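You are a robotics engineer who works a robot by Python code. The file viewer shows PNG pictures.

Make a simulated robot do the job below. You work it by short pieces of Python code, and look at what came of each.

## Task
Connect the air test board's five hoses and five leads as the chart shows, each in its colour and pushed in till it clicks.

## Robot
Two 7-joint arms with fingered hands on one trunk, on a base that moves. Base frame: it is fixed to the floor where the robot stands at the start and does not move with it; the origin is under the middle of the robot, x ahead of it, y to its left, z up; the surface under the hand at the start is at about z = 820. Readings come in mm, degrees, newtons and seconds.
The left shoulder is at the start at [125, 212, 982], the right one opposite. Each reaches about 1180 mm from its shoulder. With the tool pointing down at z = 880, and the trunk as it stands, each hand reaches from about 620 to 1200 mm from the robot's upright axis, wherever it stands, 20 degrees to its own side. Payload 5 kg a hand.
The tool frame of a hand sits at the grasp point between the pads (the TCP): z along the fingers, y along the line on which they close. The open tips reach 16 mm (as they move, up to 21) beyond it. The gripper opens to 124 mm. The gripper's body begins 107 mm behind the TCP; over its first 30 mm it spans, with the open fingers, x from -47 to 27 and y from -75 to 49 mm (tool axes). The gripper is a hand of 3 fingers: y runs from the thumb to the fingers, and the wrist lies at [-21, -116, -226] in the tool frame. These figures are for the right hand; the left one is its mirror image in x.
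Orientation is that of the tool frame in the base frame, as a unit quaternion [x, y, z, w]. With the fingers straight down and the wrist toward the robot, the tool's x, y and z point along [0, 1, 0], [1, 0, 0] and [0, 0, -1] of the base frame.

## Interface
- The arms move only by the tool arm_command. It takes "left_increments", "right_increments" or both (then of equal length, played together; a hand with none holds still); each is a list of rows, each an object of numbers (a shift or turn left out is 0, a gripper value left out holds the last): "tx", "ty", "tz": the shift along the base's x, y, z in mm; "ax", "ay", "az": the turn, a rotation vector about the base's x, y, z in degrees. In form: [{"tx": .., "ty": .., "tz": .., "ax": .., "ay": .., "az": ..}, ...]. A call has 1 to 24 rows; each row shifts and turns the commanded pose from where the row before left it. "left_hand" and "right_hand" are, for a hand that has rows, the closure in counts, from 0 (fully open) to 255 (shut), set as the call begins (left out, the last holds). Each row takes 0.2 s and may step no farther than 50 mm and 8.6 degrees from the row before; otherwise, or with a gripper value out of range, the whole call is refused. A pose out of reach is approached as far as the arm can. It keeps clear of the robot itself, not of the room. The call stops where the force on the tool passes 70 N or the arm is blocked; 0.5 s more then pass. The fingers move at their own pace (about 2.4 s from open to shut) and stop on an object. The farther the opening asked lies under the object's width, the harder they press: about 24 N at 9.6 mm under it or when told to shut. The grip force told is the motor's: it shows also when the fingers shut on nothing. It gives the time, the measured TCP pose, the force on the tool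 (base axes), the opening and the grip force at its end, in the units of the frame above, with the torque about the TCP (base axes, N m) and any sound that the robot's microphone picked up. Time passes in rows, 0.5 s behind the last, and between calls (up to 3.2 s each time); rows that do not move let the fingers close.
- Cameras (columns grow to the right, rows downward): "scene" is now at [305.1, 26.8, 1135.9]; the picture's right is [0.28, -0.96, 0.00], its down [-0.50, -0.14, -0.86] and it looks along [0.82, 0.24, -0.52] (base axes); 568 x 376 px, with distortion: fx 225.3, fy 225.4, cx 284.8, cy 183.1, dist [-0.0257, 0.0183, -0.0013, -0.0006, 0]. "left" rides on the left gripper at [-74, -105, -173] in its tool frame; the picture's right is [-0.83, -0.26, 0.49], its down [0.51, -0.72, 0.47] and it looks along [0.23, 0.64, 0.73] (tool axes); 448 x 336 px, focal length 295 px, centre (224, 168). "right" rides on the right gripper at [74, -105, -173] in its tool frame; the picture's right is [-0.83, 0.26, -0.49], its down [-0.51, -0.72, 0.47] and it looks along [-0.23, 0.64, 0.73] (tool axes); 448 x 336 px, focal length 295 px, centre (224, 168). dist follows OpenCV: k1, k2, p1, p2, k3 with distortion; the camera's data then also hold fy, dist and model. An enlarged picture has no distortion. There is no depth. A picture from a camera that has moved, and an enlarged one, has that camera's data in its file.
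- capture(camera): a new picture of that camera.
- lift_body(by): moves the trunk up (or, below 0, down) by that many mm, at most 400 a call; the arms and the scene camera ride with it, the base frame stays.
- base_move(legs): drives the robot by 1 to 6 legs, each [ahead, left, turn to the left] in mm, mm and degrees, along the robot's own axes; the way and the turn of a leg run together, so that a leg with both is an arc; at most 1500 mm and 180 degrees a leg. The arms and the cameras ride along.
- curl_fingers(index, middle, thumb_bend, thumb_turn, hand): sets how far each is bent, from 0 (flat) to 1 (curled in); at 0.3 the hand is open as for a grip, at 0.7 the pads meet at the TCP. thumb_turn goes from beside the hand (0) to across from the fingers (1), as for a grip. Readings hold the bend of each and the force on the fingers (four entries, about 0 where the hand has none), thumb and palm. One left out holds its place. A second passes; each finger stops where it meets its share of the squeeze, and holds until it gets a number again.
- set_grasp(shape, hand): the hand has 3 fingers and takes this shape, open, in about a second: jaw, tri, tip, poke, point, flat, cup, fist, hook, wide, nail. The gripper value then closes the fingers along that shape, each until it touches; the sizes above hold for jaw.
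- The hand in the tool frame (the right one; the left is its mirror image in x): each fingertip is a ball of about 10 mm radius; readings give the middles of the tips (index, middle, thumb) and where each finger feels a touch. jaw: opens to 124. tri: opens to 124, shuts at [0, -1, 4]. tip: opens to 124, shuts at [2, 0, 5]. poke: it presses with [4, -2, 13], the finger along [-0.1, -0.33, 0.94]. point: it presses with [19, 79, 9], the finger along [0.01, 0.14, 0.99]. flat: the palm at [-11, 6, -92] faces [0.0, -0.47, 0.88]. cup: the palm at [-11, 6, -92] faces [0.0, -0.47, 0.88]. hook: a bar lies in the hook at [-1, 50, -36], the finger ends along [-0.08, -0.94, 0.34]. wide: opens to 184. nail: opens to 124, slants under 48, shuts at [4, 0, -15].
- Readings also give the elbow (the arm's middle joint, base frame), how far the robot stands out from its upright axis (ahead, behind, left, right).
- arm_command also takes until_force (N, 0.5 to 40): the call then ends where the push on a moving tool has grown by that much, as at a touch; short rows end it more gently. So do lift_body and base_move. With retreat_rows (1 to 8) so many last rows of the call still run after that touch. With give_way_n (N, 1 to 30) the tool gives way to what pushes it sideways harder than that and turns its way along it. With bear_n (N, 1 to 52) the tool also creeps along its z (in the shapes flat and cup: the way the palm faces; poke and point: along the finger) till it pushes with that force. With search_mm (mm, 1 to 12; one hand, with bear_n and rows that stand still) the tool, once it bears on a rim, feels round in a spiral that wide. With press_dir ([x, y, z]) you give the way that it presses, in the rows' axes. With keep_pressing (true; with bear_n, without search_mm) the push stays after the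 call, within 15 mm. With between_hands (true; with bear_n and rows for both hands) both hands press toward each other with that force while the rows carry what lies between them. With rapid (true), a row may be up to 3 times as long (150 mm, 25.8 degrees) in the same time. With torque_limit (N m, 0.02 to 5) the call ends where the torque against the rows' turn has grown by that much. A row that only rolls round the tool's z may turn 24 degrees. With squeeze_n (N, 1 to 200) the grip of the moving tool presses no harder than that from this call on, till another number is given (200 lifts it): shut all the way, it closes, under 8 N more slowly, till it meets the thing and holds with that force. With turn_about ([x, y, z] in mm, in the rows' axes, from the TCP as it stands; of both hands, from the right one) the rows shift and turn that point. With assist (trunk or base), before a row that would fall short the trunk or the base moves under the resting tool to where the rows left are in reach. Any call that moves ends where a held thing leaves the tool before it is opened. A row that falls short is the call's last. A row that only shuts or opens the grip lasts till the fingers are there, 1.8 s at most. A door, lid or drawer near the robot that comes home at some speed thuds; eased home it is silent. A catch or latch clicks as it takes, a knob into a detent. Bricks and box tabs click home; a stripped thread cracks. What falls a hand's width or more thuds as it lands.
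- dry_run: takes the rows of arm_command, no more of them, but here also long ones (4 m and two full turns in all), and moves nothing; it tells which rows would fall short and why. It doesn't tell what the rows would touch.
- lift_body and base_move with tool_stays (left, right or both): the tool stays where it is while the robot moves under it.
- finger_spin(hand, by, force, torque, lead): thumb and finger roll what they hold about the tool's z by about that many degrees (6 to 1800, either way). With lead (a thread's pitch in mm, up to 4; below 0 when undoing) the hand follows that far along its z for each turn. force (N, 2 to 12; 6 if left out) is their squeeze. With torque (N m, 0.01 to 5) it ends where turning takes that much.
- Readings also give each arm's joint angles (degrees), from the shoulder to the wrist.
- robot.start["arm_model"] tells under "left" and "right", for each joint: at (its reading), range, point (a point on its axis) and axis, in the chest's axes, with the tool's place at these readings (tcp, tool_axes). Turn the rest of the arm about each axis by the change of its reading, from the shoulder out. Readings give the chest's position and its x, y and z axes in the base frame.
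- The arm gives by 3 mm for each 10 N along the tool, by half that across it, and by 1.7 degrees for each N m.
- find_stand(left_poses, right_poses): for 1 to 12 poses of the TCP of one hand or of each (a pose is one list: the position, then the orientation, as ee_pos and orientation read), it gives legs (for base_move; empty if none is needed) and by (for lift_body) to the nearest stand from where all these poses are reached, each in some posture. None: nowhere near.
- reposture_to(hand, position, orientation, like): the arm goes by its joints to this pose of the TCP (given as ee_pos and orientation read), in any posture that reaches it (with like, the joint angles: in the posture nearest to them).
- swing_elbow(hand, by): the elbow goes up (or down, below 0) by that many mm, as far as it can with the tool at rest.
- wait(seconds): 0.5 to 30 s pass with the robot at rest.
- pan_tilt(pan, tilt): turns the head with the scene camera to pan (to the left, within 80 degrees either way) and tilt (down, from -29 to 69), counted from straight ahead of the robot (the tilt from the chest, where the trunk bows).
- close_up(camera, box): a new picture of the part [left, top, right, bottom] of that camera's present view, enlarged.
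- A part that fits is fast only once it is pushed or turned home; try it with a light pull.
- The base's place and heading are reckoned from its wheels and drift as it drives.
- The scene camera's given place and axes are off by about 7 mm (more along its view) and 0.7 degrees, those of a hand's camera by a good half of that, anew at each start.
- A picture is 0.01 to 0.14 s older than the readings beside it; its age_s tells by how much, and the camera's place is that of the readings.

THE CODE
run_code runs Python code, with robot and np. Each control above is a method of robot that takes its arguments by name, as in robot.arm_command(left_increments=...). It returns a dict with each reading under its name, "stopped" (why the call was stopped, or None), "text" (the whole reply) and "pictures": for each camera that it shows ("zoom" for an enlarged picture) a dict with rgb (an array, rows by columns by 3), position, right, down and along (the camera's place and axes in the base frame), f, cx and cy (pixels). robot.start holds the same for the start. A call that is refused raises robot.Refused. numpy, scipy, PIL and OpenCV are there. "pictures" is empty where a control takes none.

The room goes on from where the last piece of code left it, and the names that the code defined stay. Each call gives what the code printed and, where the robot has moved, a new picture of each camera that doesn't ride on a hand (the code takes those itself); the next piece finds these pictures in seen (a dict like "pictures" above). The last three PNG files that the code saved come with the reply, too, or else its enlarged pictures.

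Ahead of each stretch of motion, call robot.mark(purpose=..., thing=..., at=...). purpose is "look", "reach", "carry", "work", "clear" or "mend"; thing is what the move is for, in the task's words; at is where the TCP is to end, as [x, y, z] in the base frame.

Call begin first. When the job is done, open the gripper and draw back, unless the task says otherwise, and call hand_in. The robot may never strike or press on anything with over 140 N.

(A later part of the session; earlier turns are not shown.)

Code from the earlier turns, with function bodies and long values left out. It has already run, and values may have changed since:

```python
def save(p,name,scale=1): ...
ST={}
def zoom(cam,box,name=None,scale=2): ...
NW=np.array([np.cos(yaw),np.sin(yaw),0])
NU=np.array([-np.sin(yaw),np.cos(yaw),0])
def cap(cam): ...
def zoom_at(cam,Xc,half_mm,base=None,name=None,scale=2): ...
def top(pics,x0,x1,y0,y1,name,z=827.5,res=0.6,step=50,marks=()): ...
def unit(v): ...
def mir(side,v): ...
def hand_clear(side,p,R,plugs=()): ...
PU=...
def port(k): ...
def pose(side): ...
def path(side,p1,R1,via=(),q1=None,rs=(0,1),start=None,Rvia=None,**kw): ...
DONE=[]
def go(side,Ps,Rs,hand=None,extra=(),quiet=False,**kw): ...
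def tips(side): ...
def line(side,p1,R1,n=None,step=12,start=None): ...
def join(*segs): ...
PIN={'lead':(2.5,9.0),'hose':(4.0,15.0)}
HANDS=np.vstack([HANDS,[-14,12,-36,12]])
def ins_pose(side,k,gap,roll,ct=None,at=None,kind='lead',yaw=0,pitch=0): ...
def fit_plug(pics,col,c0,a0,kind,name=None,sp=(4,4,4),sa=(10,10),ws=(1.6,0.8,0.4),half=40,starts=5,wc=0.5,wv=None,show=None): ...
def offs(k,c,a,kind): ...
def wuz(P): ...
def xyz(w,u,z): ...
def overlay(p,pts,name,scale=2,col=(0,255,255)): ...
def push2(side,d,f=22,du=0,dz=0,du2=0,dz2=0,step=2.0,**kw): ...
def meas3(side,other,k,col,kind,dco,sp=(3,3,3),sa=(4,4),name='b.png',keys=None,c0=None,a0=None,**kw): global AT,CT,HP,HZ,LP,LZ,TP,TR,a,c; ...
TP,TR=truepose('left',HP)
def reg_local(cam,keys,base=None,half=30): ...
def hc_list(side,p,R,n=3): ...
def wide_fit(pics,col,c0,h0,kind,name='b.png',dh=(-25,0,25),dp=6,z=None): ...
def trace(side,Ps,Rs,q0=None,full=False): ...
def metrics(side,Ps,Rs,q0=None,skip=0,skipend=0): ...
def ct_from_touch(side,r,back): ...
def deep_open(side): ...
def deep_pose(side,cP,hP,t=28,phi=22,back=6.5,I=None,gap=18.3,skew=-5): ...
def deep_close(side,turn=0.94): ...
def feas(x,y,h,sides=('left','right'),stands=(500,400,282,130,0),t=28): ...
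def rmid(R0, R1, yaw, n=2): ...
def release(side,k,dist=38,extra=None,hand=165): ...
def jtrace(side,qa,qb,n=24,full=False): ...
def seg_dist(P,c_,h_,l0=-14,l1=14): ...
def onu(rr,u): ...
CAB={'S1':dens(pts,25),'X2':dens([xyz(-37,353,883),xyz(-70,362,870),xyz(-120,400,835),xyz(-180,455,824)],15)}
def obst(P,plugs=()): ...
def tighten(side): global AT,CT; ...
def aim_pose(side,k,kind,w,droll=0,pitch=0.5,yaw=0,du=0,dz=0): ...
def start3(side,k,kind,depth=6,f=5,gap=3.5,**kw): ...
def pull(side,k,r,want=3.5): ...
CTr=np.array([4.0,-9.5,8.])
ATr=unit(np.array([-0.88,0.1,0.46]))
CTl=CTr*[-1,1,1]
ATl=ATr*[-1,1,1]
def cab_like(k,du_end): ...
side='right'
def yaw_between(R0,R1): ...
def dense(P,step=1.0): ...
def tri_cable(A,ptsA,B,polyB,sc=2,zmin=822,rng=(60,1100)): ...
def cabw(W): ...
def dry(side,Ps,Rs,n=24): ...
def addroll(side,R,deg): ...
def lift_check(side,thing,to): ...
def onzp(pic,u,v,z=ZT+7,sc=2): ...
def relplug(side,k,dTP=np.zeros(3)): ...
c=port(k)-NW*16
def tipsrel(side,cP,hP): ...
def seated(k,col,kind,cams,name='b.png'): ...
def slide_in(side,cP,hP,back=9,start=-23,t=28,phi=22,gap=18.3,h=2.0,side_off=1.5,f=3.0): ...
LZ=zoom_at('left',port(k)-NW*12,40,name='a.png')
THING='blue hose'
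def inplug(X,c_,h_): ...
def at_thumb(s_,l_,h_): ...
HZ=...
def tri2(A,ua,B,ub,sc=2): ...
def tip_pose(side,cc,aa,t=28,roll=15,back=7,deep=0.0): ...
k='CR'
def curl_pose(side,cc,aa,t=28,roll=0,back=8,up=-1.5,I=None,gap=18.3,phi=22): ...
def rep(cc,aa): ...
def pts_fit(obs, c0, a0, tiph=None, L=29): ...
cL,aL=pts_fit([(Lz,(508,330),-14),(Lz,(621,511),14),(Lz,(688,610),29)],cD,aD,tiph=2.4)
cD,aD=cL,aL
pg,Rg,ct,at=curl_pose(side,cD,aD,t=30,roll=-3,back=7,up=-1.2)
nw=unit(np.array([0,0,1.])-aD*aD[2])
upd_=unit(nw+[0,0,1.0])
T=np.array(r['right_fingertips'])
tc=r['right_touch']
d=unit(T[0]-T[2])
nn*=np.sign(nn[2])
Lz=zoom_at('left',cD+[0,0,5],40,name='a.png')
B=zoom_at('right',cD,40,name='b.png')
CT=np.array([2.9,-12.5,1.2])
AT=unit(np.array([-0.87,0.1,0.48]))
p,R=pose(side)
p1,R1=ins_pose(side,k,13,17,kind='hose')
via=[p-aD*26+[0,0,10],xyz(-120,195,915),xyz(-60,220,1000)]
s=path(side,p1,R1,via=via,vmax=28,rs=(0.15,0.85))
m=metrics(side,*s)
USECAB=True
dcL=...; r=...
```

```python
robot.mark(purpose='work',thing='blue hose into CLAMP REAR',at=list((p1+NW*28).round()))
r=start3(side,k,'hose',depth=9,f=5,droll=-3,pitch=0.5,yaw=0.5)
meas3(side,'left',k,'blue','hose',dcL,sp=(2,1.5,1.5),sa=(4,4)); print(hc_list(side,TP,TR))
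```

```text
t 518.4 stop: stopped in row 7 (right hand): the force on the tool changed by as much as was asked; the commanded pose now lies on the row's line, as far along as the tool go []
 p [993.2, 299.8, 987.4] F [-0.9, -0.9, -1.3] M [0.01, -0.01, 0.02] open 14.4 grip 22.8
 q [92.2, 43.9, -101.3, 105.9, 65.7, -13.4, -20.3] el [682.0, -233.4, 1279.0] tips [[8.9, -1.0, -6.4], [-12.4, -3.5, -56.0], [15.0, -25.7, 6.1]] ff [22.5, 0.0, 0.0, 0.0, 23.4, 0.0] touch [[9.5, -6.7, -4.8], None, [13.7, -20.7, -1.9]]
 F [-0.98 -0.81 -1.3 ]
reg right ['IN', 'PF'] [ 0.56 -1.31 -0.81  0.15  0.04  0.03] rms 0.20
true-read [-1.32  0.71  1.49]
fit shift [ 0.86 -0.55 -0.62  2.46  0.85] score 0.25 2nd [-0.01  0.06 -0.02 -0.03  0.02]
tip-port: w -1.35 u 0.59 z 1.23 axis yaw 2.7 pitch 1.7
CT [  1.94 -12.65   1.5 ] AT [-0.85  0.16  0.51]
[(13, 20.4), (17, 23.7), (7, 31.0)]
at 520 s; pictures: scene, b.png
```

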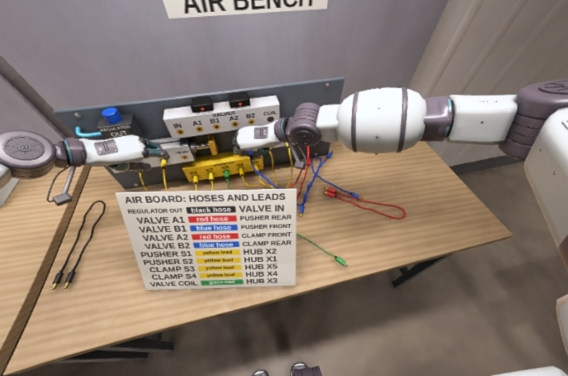

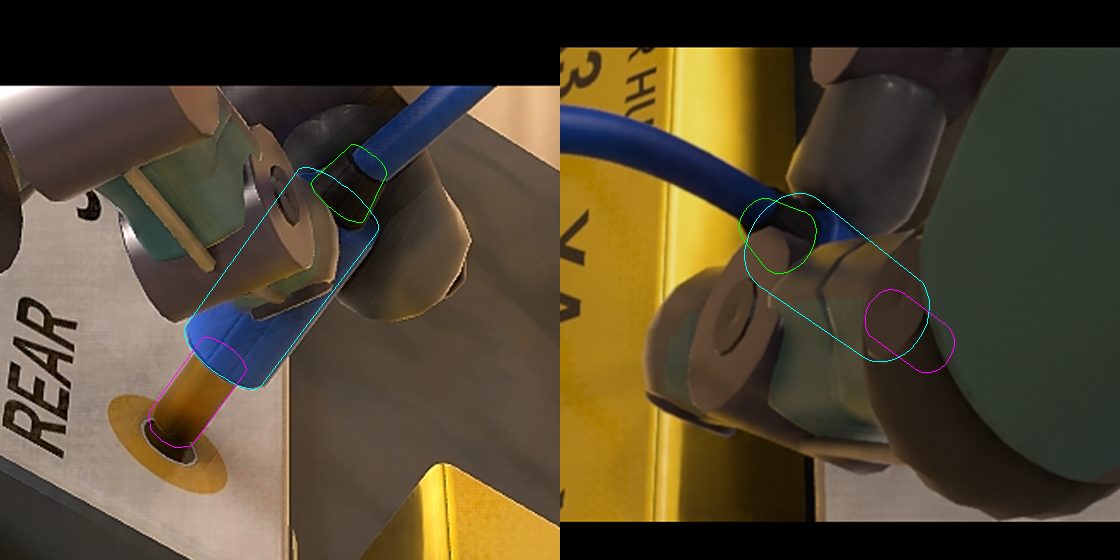

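```python
import inspect, time
print(k,side,THING)
dcL=reg_local('left',['CR','COIL','B2','A2','PF'])
meas3('right','left','CR','blue','hose',dcL)
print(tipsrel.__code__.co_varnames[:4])
```

```text
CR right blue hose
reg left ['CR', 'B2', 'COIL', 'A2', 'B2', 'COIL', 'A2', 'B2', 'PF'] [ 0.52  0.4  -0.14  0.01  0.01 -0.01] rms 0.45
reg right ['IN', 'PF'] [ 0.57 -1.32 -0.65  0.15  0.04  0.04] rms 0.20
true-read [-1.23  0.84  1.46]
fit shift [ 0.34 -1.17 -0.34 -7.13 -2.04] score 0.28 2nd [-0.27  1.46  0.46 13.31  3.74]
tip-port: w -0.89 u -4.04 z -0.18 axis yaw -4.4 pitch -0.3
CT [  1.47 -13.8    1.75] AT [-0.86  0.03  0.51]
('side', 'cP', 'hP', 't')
at 521 s; pictures: b.png
```

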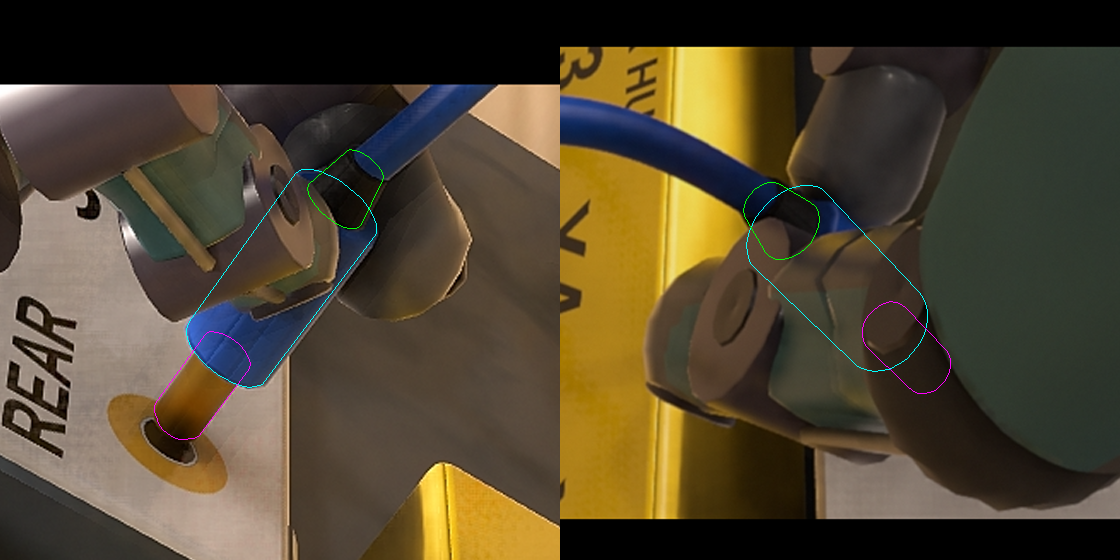

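```python
zs=zoom_at('scene',port('CR')-NW*15,60); zl=zoom_at('left',port('CR')-NW*5,22)
print(zs['position'],zl['position'],wuz(np.array(zl['position'])))
from PIL import Image
im=np.hstack([np.array(Image.fromarray(z['rgb']).resize((700,int(700*z['rgb'].shape[0]/z['rgb'].shape[1])))) [:460] for z in (zs,zl)])
Image.fromarray(im).save('a.png')
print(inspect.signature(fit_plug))
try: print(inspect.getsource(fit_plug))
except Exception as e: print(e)
```

```text
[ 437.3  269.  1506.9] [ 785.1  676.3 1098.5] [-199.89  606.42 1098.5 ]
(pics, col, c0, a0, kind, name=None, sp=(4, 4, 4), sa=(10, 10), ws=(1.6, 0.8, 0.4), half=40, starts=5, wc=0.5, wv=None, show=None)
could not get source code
at 521 s; pictures: a.png
```

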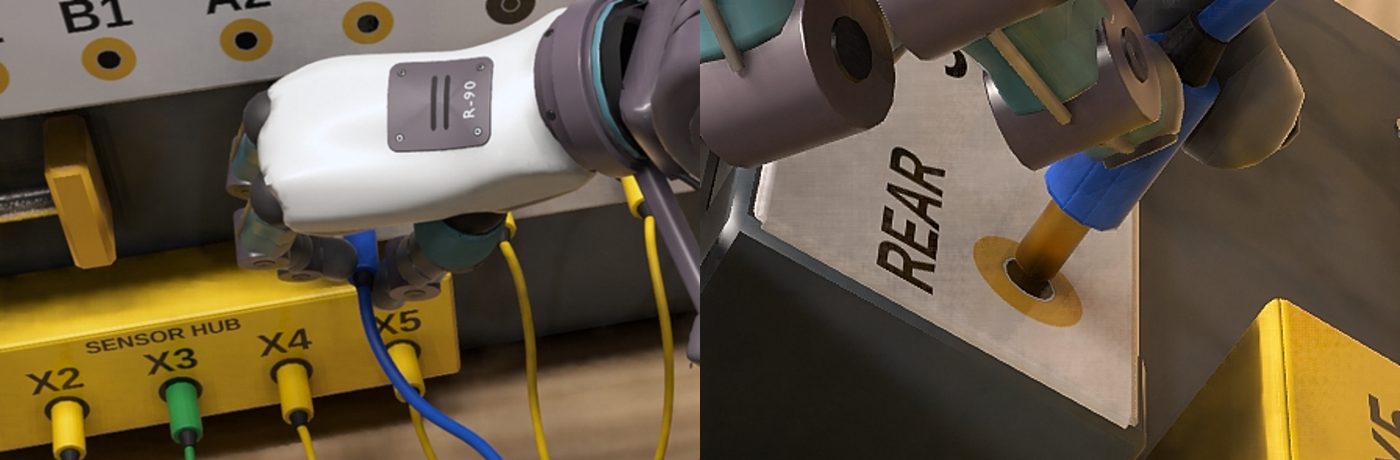

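```python
dS=reg_local('scene',['B1','A2','B2','A1','PF'])
SZ=zoom_at('scene',c,45); SZ['dc']=dS
for a0 in (unit(NW+NU*0.08),unit(NW-NU*0.08)):
    cc,aa=fit_plug([LZ,HZ,SZ],'blue',c,a0,'hose','b.png',sp=(3,3,3),sa=(5,4)); offs('CR',cc,aa,'hose')
T=np.array(tips('right')); print([wuz(t).round(1) for t in T], wuz(cc))
print(ST['right_touch'])
```

```text
reg scene ['A1', 'B1', 'A2', 'B2', 'A1', 'B1', 'A2', 'B2', 'B1', 'A2', 'B2', 'A1', 'B1', 'A2', 'PF', 'A1', 'PF'] [ 0.28  0.09 -0.1  -0.02 -0.02  0.02] rms 0.33
fit shift [ 0.05 -0.13 -0.05 -9.15 -0.34] score 0.24 2nd [-0.02  0.03  0.01  0.02 -0.01]
tip-port: w -0.83 u -4.26 z -0.25 axis yaw -4.6 pitch -0.3
fit shift [ 0.06 -0.11 -0.05 -0.16 -0.38] score 0.25 2nd [-0.03  0.03  0.01  0.07  0.05]
tip-port: w -0.85 u -4.33 z -0.27 axis yaw -4.7 pitch -0.4
[array([-37.8, 212.6, 988.2]), array([ -46.1,  195. , 1038.6]), array([-39.1, 193.2, 967.6])] [-29.75 201.06 982.5 ]
[[9.5, -6.7, -4.8], None, [13.7, -20.7, -1.9]]
at 521 s; pictures: b.png
```

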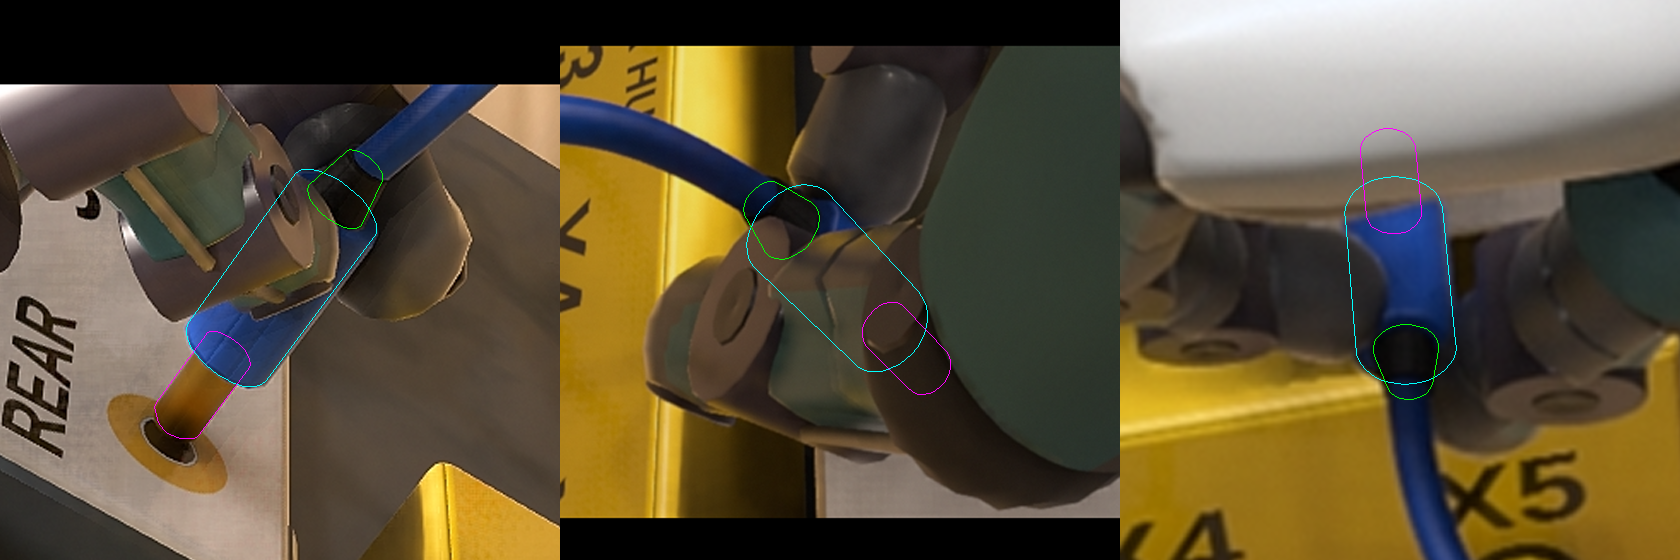

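```python
c,a=cc,aa; CT,AT=TR.T@(c-TP),TR.T@a
pa,Ra=aim_pose(side,k,'hose',15,yaw=0,pitch=0.8); print(hc_list(side,pa,Ra))
r=start3(side,k,'hose',depth=9,f=5,gap=2.5,yaw=0,pitch=0.8)
meas3('right','left','CR','blue','hose',dcL)
```

```text
[(17, 9.8), (13, 11.4), (11, 19.8)]
t 522.9 stop:  []
 p [1001.3, 301.9, 990.0] F [-3.6, 0.2, 0.0] M [0.0, -0.01, 0.03] open 14.3 grip 22.6
 q [98.1, 42.0, -109.1, 102.7, 102.6, -8.0, -56.4] el [700.0, -224.8, 1312.6] tips [[8.9, -1.0, -6.4], [-12.4, -3.5, -56.0], [15.0, -25.7, 6.1]] ff [23.3, 0.0, 0.1, 0.0, 22.7, 0.0] touch [[9.7, -7.3, -5.3], None, [14.1, -19.7, -1.7]]
 F [-3.57  0.53  0.  ]
reg right ['IN', 'PF'] [-0.01 -0.53  0.57  0.03  0.01 -0.02] rms 0.23
true-read [-0.14  0.88  0.1 ]
fit shift [-2.29 -0.04 -1.52  0.11  0.06] score 0.25 2nd [-0.03  0.07  0.03 -0.33 -0.05]
tip-port: w 7.51 u -0.64 z -0.06 axis yaw 0.3 pitch 0.6
CT [  4.11 -14.48   1.88] AT [-0.86  0.03  0.51]
at 523 s; pictures: scene, b.png
```

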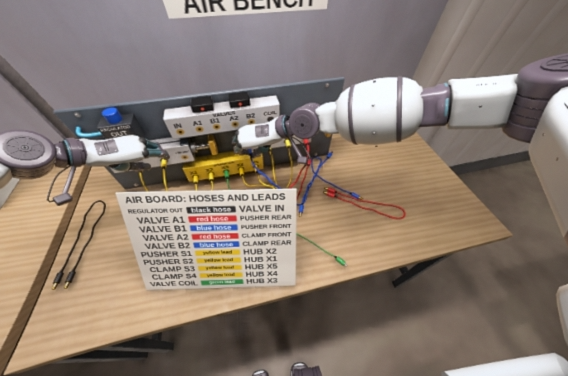

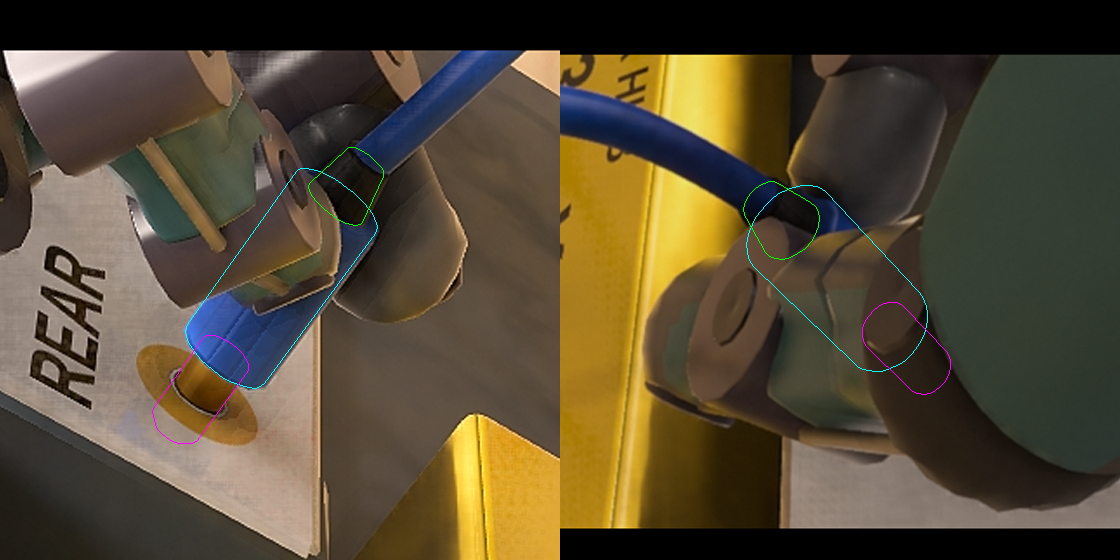

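```python
robot.mark(purpose='work',thing='blue hose into CLAMP REAR',at=list((pose(side)[0]+NW*9).round()))
r=push2(side,19,f=28,du=-0.5,du2=-1,step=2.8)
meas3('right','left','CR','blue','hose',dcL)
```

```text
stop None ['heard: snap'] F(wuz) [-21.44   1.65   0.5 ] M [-0.05, 0.05, -0.18] open 14.3 grip 22.3 p [1011.5, 303.2, 990.2] tips [9.2, 0.3, -8.2] [18.1, -24.9, 4.6] ff [24.4, 0.1, 0.0, 0.0, 22.0, 0.1]
reg right ['IN', 'IN', 'PR', 'PF'] [-0.46 -0.74  0.65  0.02  0.08  0.07] rms 0.18
true-read [-0.35  1.01 -0.1 ]
fit shift [-1.56 -0.64  1.21 -1.   -0.35] score 0.25 2nd [-0.02  0.04 -0.    0.01  0.01]
tip-port: w 15.97 u -1.25 z 0.73 axis yaw -0.6 pitch -0.2
CT [  4.75 -14.77  -0.07] AT [-0.86  0.01  0.51]
at 525 s; pictures: scene, b.png
```

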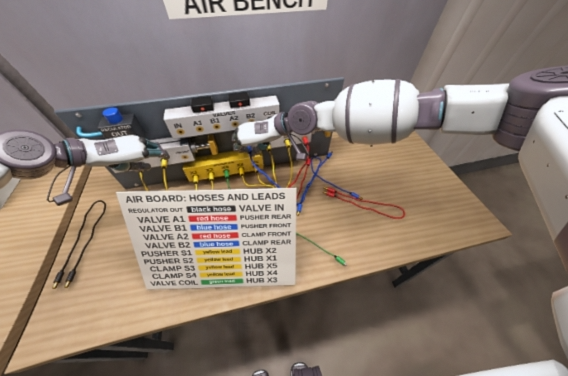

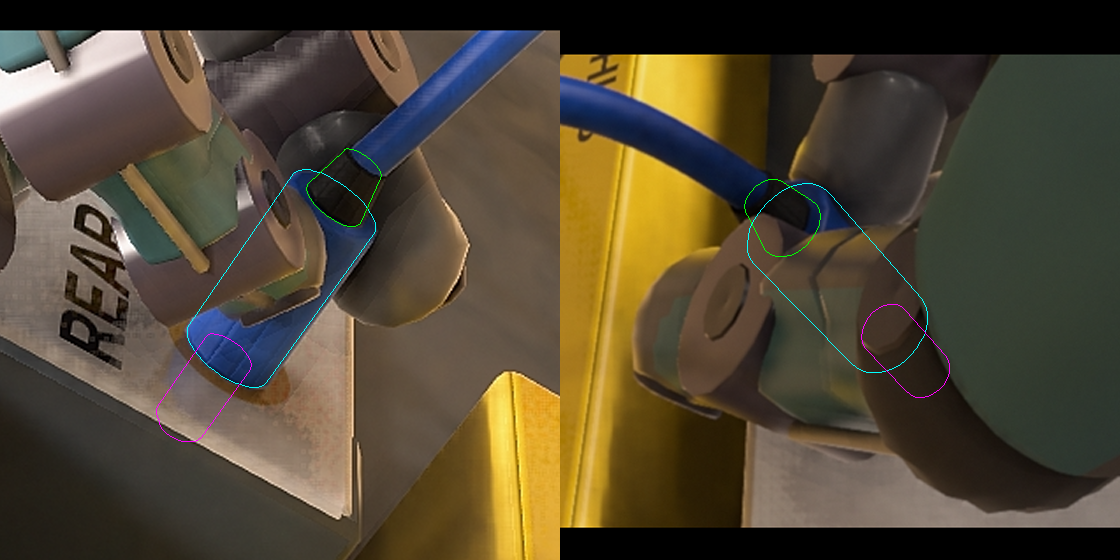

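```python
r=pull(side,k,r,want=3.5)
seated('CR','blue','hose',[('left',dcL)])
```

```text
stop None [] F(wuz) [3.87 1.66 0.8 ] M [0.0, -0.04, 0.04] open 14.2 grip 24.7 p [1008.8, 301.3, 989.7] tips [8.9, -0.1, -7.1] [15.9, -24.9, 5.8] ff [25.9, 0.1, 0.1, 0.0, 23.9, 0.0]
fit shift [ 0.91 -0.11  0.34 -0.43  0.84] score 0.40 2nd [ 0.01 -0.01  0.    0.04 -0.02]
CR tip-port: w 15.41 u -0.32 z 0.76 axis yaw -0.4 pitch 0.8
at 526 s; pictures: scene, b.png
```

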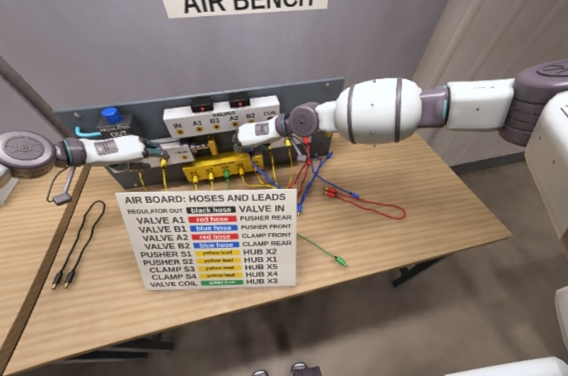

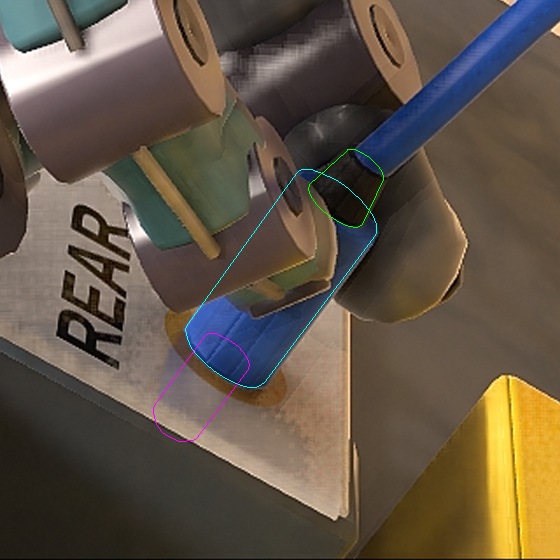

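```python
DONE.append('CR')
r=release(side,k,dist=36,hand=170)
seated('CR','blue','hose',[('left',dcL)])
z=robot.close_up(camera='scene',box=[240,120,420,240]); 
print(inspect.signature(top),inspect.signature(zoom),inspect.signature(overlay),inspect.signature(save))
```

```text
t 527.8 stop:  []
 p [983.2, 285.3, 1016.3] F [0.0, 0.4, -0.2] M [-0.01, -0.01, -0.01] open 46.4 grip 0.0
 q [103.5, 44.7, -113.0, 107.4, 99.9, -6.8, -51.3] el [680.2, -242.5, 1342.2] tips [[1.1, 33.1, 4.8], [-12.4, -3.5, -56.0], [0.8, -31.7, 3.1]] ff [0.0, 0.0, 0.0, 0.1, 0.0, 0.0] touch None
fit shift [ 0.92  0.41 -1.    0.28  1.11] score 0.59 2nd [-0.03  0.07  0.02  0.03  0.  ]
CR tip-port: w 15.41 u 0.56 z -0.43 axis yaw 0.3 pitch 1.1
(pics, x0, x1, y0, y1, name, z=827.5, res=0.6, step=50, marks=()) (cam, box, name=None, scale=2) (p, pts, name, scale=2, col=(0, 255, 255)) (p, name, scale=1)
at 528 s; pictures: scene, b.png
```

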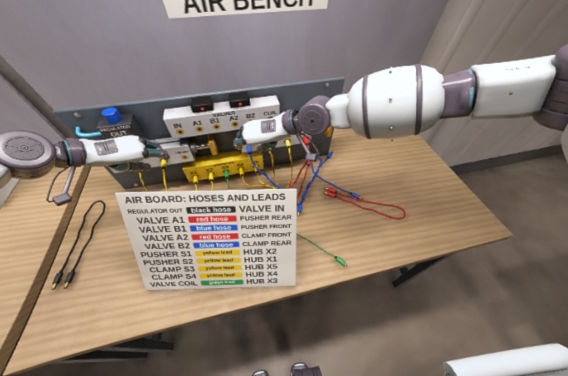

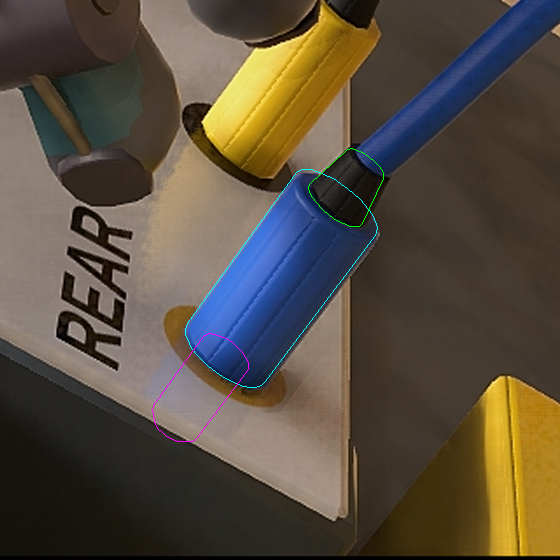

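```python
z1=zoom('scene',[230,130,370,230],'a.png',scale=2)
z2=zoom('scene',[280,130,420,280],None)
top([z2],600,1200,-300,200,'b.png',res=0.55)
save(cap('left'),'c.png',2)
print(z1['rgb'].shape)
```

```text
(377, 568, 3)
at 528 s; pictures: a.png, b.png, c.png
```

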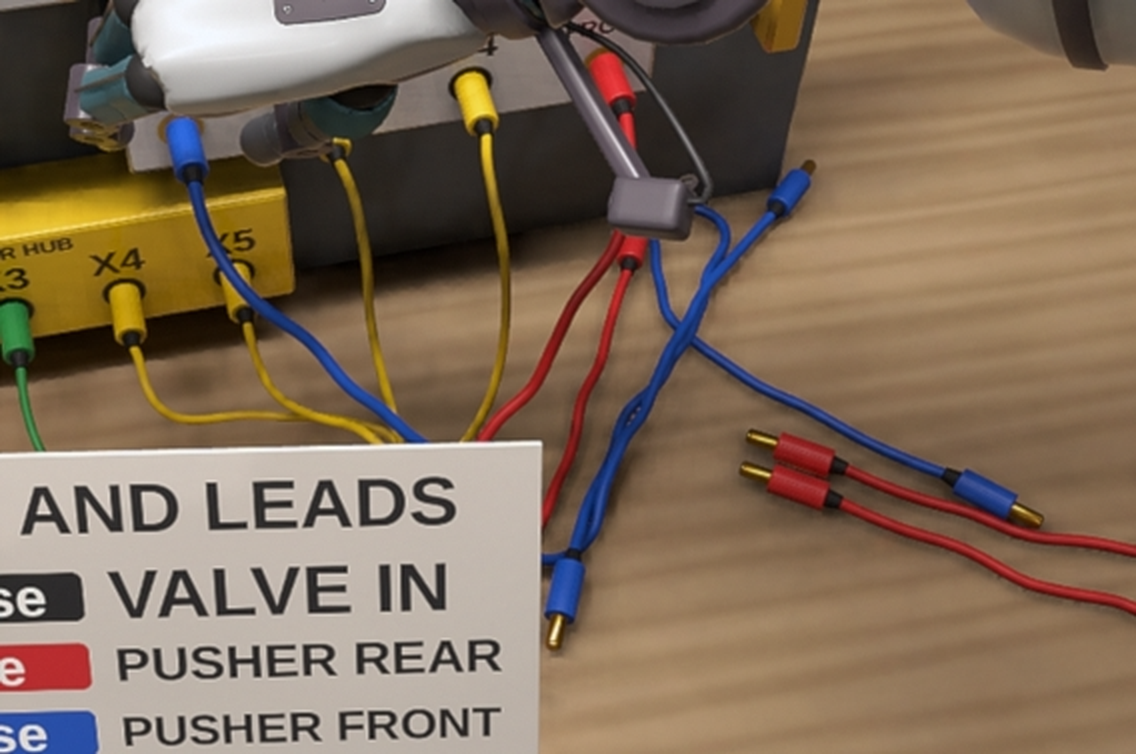

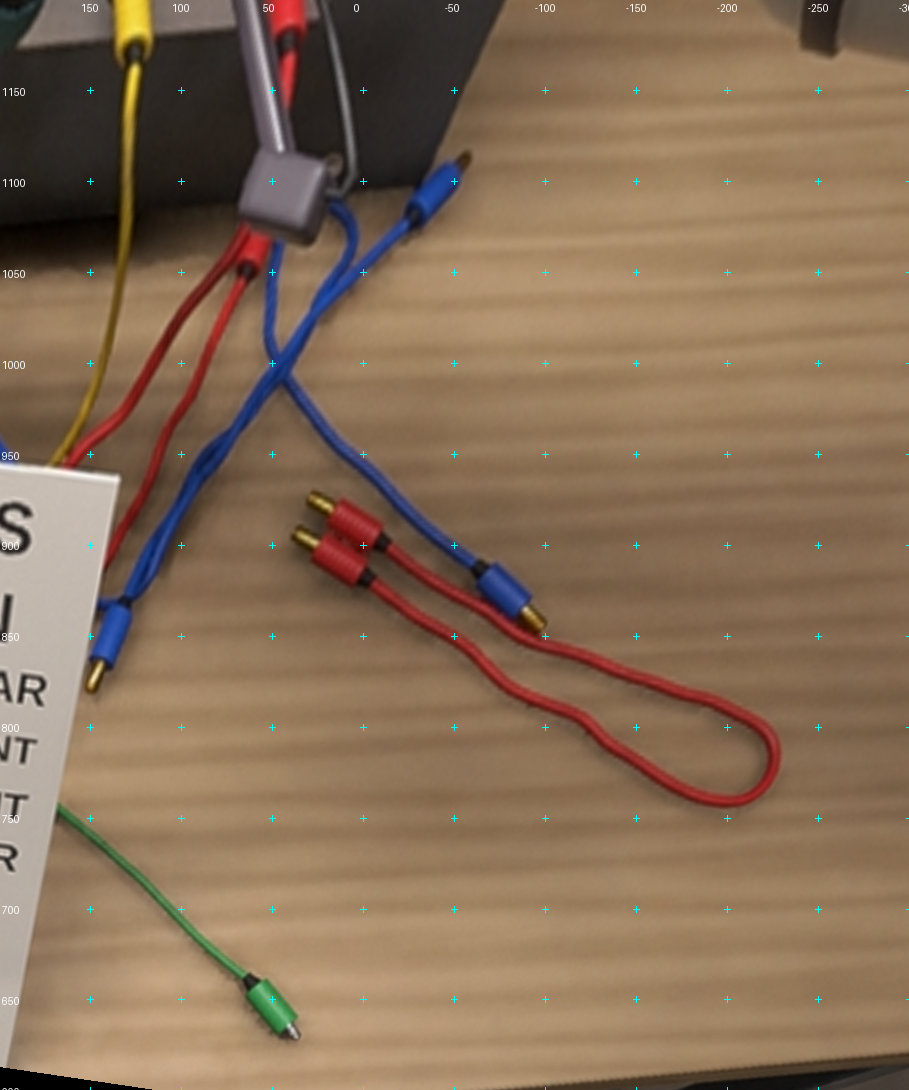

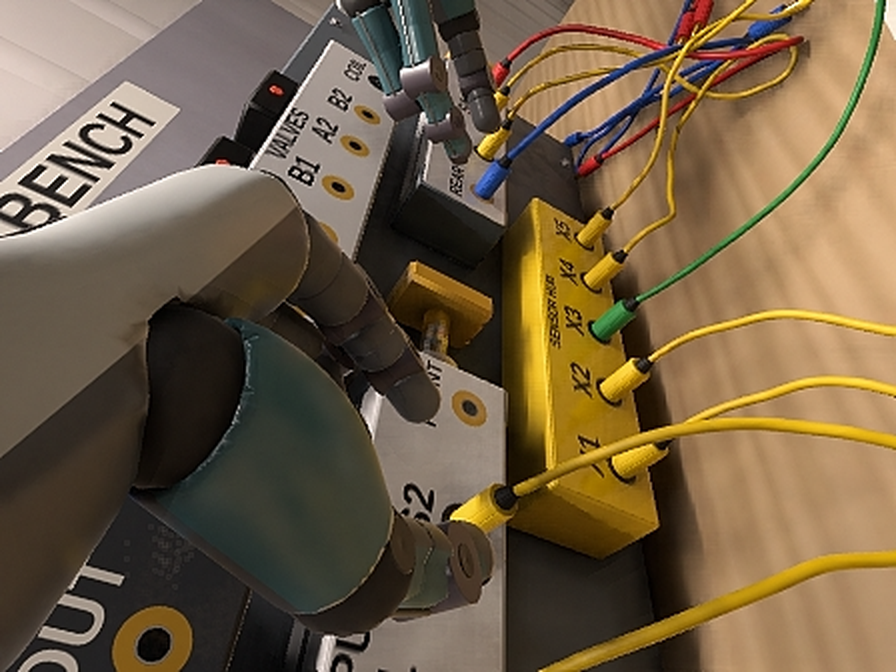

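```python
za=zoom('scene',[305,145,345,185],'a.png',scale=2)
zb=zoom('scene',[285,175,325,222],'b.png',scale=2)
zc=zoom('left',[260,0,420,110],'c.png',scale=3)
print(wuz(np.array([1092,-40,828.])),wuz(np.array([850,140,828.])),NW,NU)
```

```text
[  40.72 -134.78  828.  ] [-183.94   66.45  828.  ] [1.   0.09 0.  ] [-0.09  1.    0.  ]
at 528 s; pictures: a.png, b.png, c.png
```

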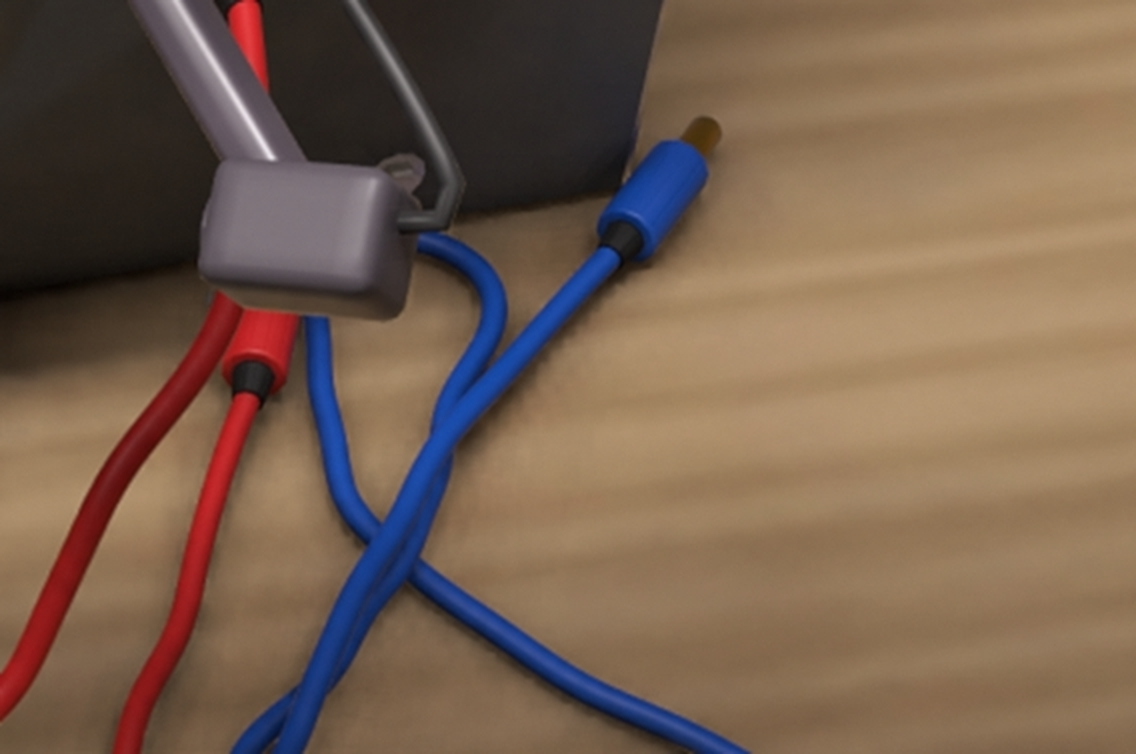

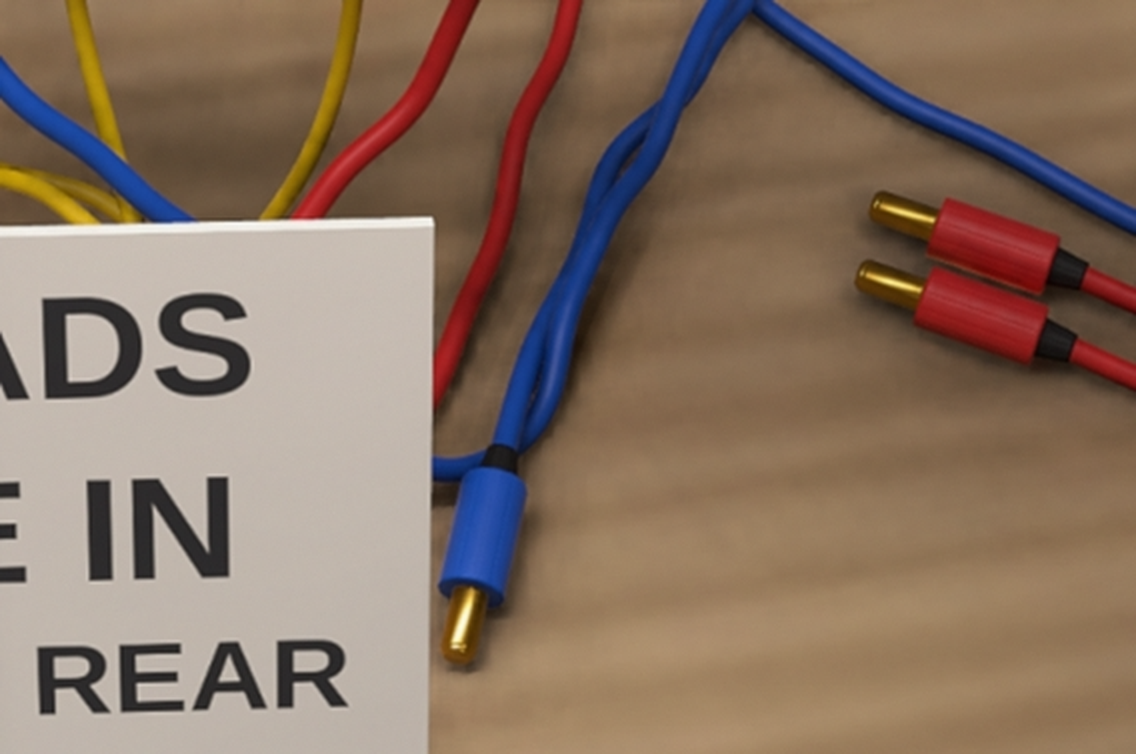

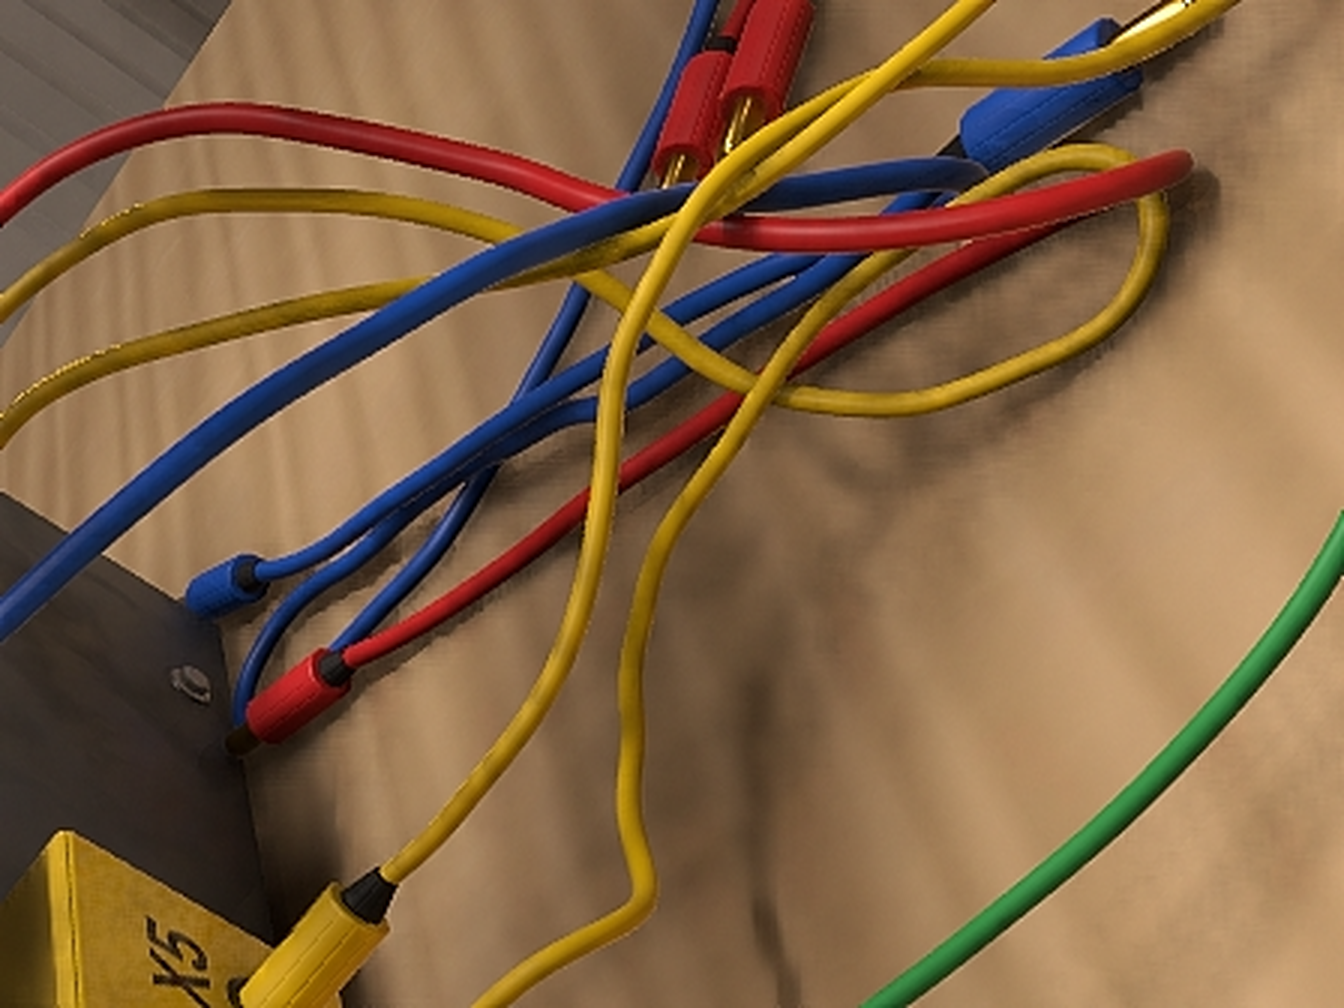

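```python
def nb_clear(side,kk,nbs,roll,kind='hose',ct=None,at=None):
    ct=(CTr if side=='right' else CTl) if ct is None else ct; at=(ATr if side=='right' else ATl) if at is None else at
    p,R=ins_pose(side,kk,-PIN[kind][1],roll,ct=ct,at=unit(at),kind=kind)
    C=p+mir(side,HANDS[:,:3])@R.T; out={}
    for nb in nbs:
        # barrel + boot + first 60 mm of hose
        S=np.array([port(nb)-NW*s for s in range(0,40,4)]); H=np.array([xyz(-40-60*np.sin(t),PU[nb][0] if hasattr(PU[nb],'__len__') else PU[nb],port(nb)[2]-60*(1-np.cos(t))) for t in np.linspace(0,1.2,10)])
        d=np.minimum(np.linalg.norm(C[:,None]-S,axis=-1).min(1)-7,np.linalg.norm(C[:,None]-H,axis=-1).min(1)-3)-HANDS[:,3]
        out[nb]=(int(d.min()),int(d.argmin()))
    hc=hand_clear(side,p,R,())
    return out,{k_:hc[k_] for k_ in ('board','chart')}
for kk,nbs in [('B2',['A2','COIL']),('A2',['B1','B2']),('COIL',['B2']),('B1',['A1','A2']),('A1',['IN','B1']),('IN',['A1']),('PF',['S2','B1','A1','IN','A2'])]:
    for roll in (5,15,25,35):
        print(kk,roll,*nb_clear('right',kk,nbs,roll))
```

```text
B2 5 {'A2': (22, 12), 'COIL': (25, 11)} {'board': (1, 13), 'chart': (143, 14)}
B2 15 {'A2': (31, 12), 'COIL': (18, 11)} {'board': (4, 13), 'chart': (135, 14)}
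B2 25 {'A2': (39, 12), 'COIL': (10, 11)} {'board': (6, 17), 'chart': (128, 14)}
B2 35 {'A2': (47, 12), 'COIL': (3, 11)} {'board': (6, 17), 'chart': (123, 14)}
A2 5 {'B1': (23, 12), 'B2': (19, 11)} {'board': (1, 13), 'chart': (136, 14)}
A2 15 {'B1': (32, 12), 'B2': (12, 11)} {'board': (4, 13), 'chart': (124, 14)}
A2 25 {'B1': (41, 12), 'B2': (4, 11)} {'board': (6, 17), 'chart': (111, 14)}
A2 35 {'B1': (50, 12), 'B2': (-3, 11)} {'board': (6, 17), 'chart': (101, 14)}
COIL 5 {'B2': (25, 12)} {'board': (1, 13), 'chart': (166, 14)}
COIL 15 {'B2': (34, 12)} {'board': (4, 13), 'chart': (165, 14)}
COIL 25 {'B2': (44, 12)} {'board': (6, 17), 'chart': (165, 14)}
COIL 35 {'B2': (53, 12)} {'board': (6, 17), 'chart': (164, 14)}
B1 5 {'A1': (22, 12), 'A2': (22, 11)} {'board': (1, 13), 'chart': (129, 14)}
B1 15 {'A1': (31, 12), 'A2': (14, 11)} {'board': (4, 13), 'chart': (116, 14)}
B1 25 {'A1': (39, 12), 'A2': (7, 11)} {'board': (6, 17), 'chart': (102, 14)}
B1 35 {'A1': (47, 12), 'A2': (0, 11)} {'board': (6, 17), 'chart': (90, 14)}
A1 5 {'IN': (23, 12), 'B1': (19, 11)} {'board': (1, 13), 'chart': (123, 14)}
A1 15 {'IN': (32, 12), 'B1': (12, 11)} {'board': (4, 13), 'chart': (109, 14)}
A1 25 {'IN': (41, 12), 'B1': (4, 11)} {'board': (6, 17), 'chart': (95, 14)}
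A1 35 {'IN': (50, 12), 'B1': (-3, 11)} {'board': (6, 17), 'chart': (81, 14)}
IN 5 {'A1': (22, 11)} {'board': (5, 13), 'chart': (117, 14)}
IN 15 {'A1': (14, 11)} {'board': (4, 13), 'chart': (102, 14)}
IN 25 {'A1': (7, 11)} {'board': (6, 17), 'chart': (87, 14)}
IN 35 {'A1': (0, 11)} {'board': (6, 17), 'chart': (72, 14)}
PF 5 {'S2': (26, 12), 'B1': (43, 0), 'A1': (20, 2), 'IN': (-17, 9), 'A2': (71, 16)} {'board': (1, 13), 'chart': (46, 14)}
PF 15 {'S2': (37, 12), 'B1': (19, 0), 'A1': (6, 2), 'IN': (-7, 5), 'A2': (39, 16)} {'board': (4, 13), 'chart': (47, 14)}
PF 25 {'S2': (46, 12), 'B1': (1, 1), 'A1': (-6, 3), 'IN': (-15, 5), 'A2': (11, 16)} {'board': (6, 17), 'chart': (54, 14)}
PF 35 {'S2': (56, 12), 'B1': (-21, 1), 'A1': (-15, 4), 'IN': (-10, 7), 'A2': (-17, 0)} {'board': (3, 13), 'chart': (67, 14)}
at 528 s; pictures: none, as the robot has not moved
```

```python
for nm,(u_,v_),z_ in [('plugA',(655,195),828),('boot',(622,238),828),('hoseA',(560,305),827),('hoseA2',(470,408),829),('BU right',(495,305),824),('BU',(470,255),824),('BU top',(430,242),824),('corner',(620,192),821.2),('edge',(460,218),821.2),('red boot',(253,378),828),('Bleft',(318,340),824)]:
    X=onzp(za,u_,v_,z_); print(nm,X.round(1),wuz(X).round(1))
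print(ST['right_fingertips'],ST['right_bend'])
print(CAB.keys(),USECAB)
save(cap('right'),'a.png',2)
```

```text
plugA [1092.6  -38.9  828. ] [  41.4 -133.8  828. ]
boot [1080.3  -27.8  828. ] [  30.2 -121.6  828. ]
hoseA [1062.9   -8.9  827. ] [  14.5 -101.2  827. ]
hoseA2 [1033.6   19.3  829. ] [-12.  -70.4 829. ]
BU right [1067.7    4.4  824. ] [ 20.5 -88.4 824. ]
BU [1083.7    6.1  824. ] [ 36.6 -88.1 824. ]
BU top [1088.9   14.1  824. ] [ 42.6 -80.7 824. ]
corner [1101.2  -34.2  821.2] [  50.4 -129.8  821.2]
edge [1098.2    4.4  821.2] [ 50.9 -91.1 821.2]
red boot [1049.9   64.   828. ] [  8.2 -27.4 828. ]
Bleft [1062.7   46.1  824. ] [ 19.3 -46.4 824. ]
[[1.1, 33.1, 4.8], [-12.4, -3.5, -56.0], [0.8, -31.7, 3.1]] [0.54, 0.93, 0.56, 1.0]
dict_keys(['S1', 'X2', 'X1', 'S4', 'S2', 'X5', 'X4', 'S3', 'CF', 'X3']) True
at 528 s; pictures: a.png
```

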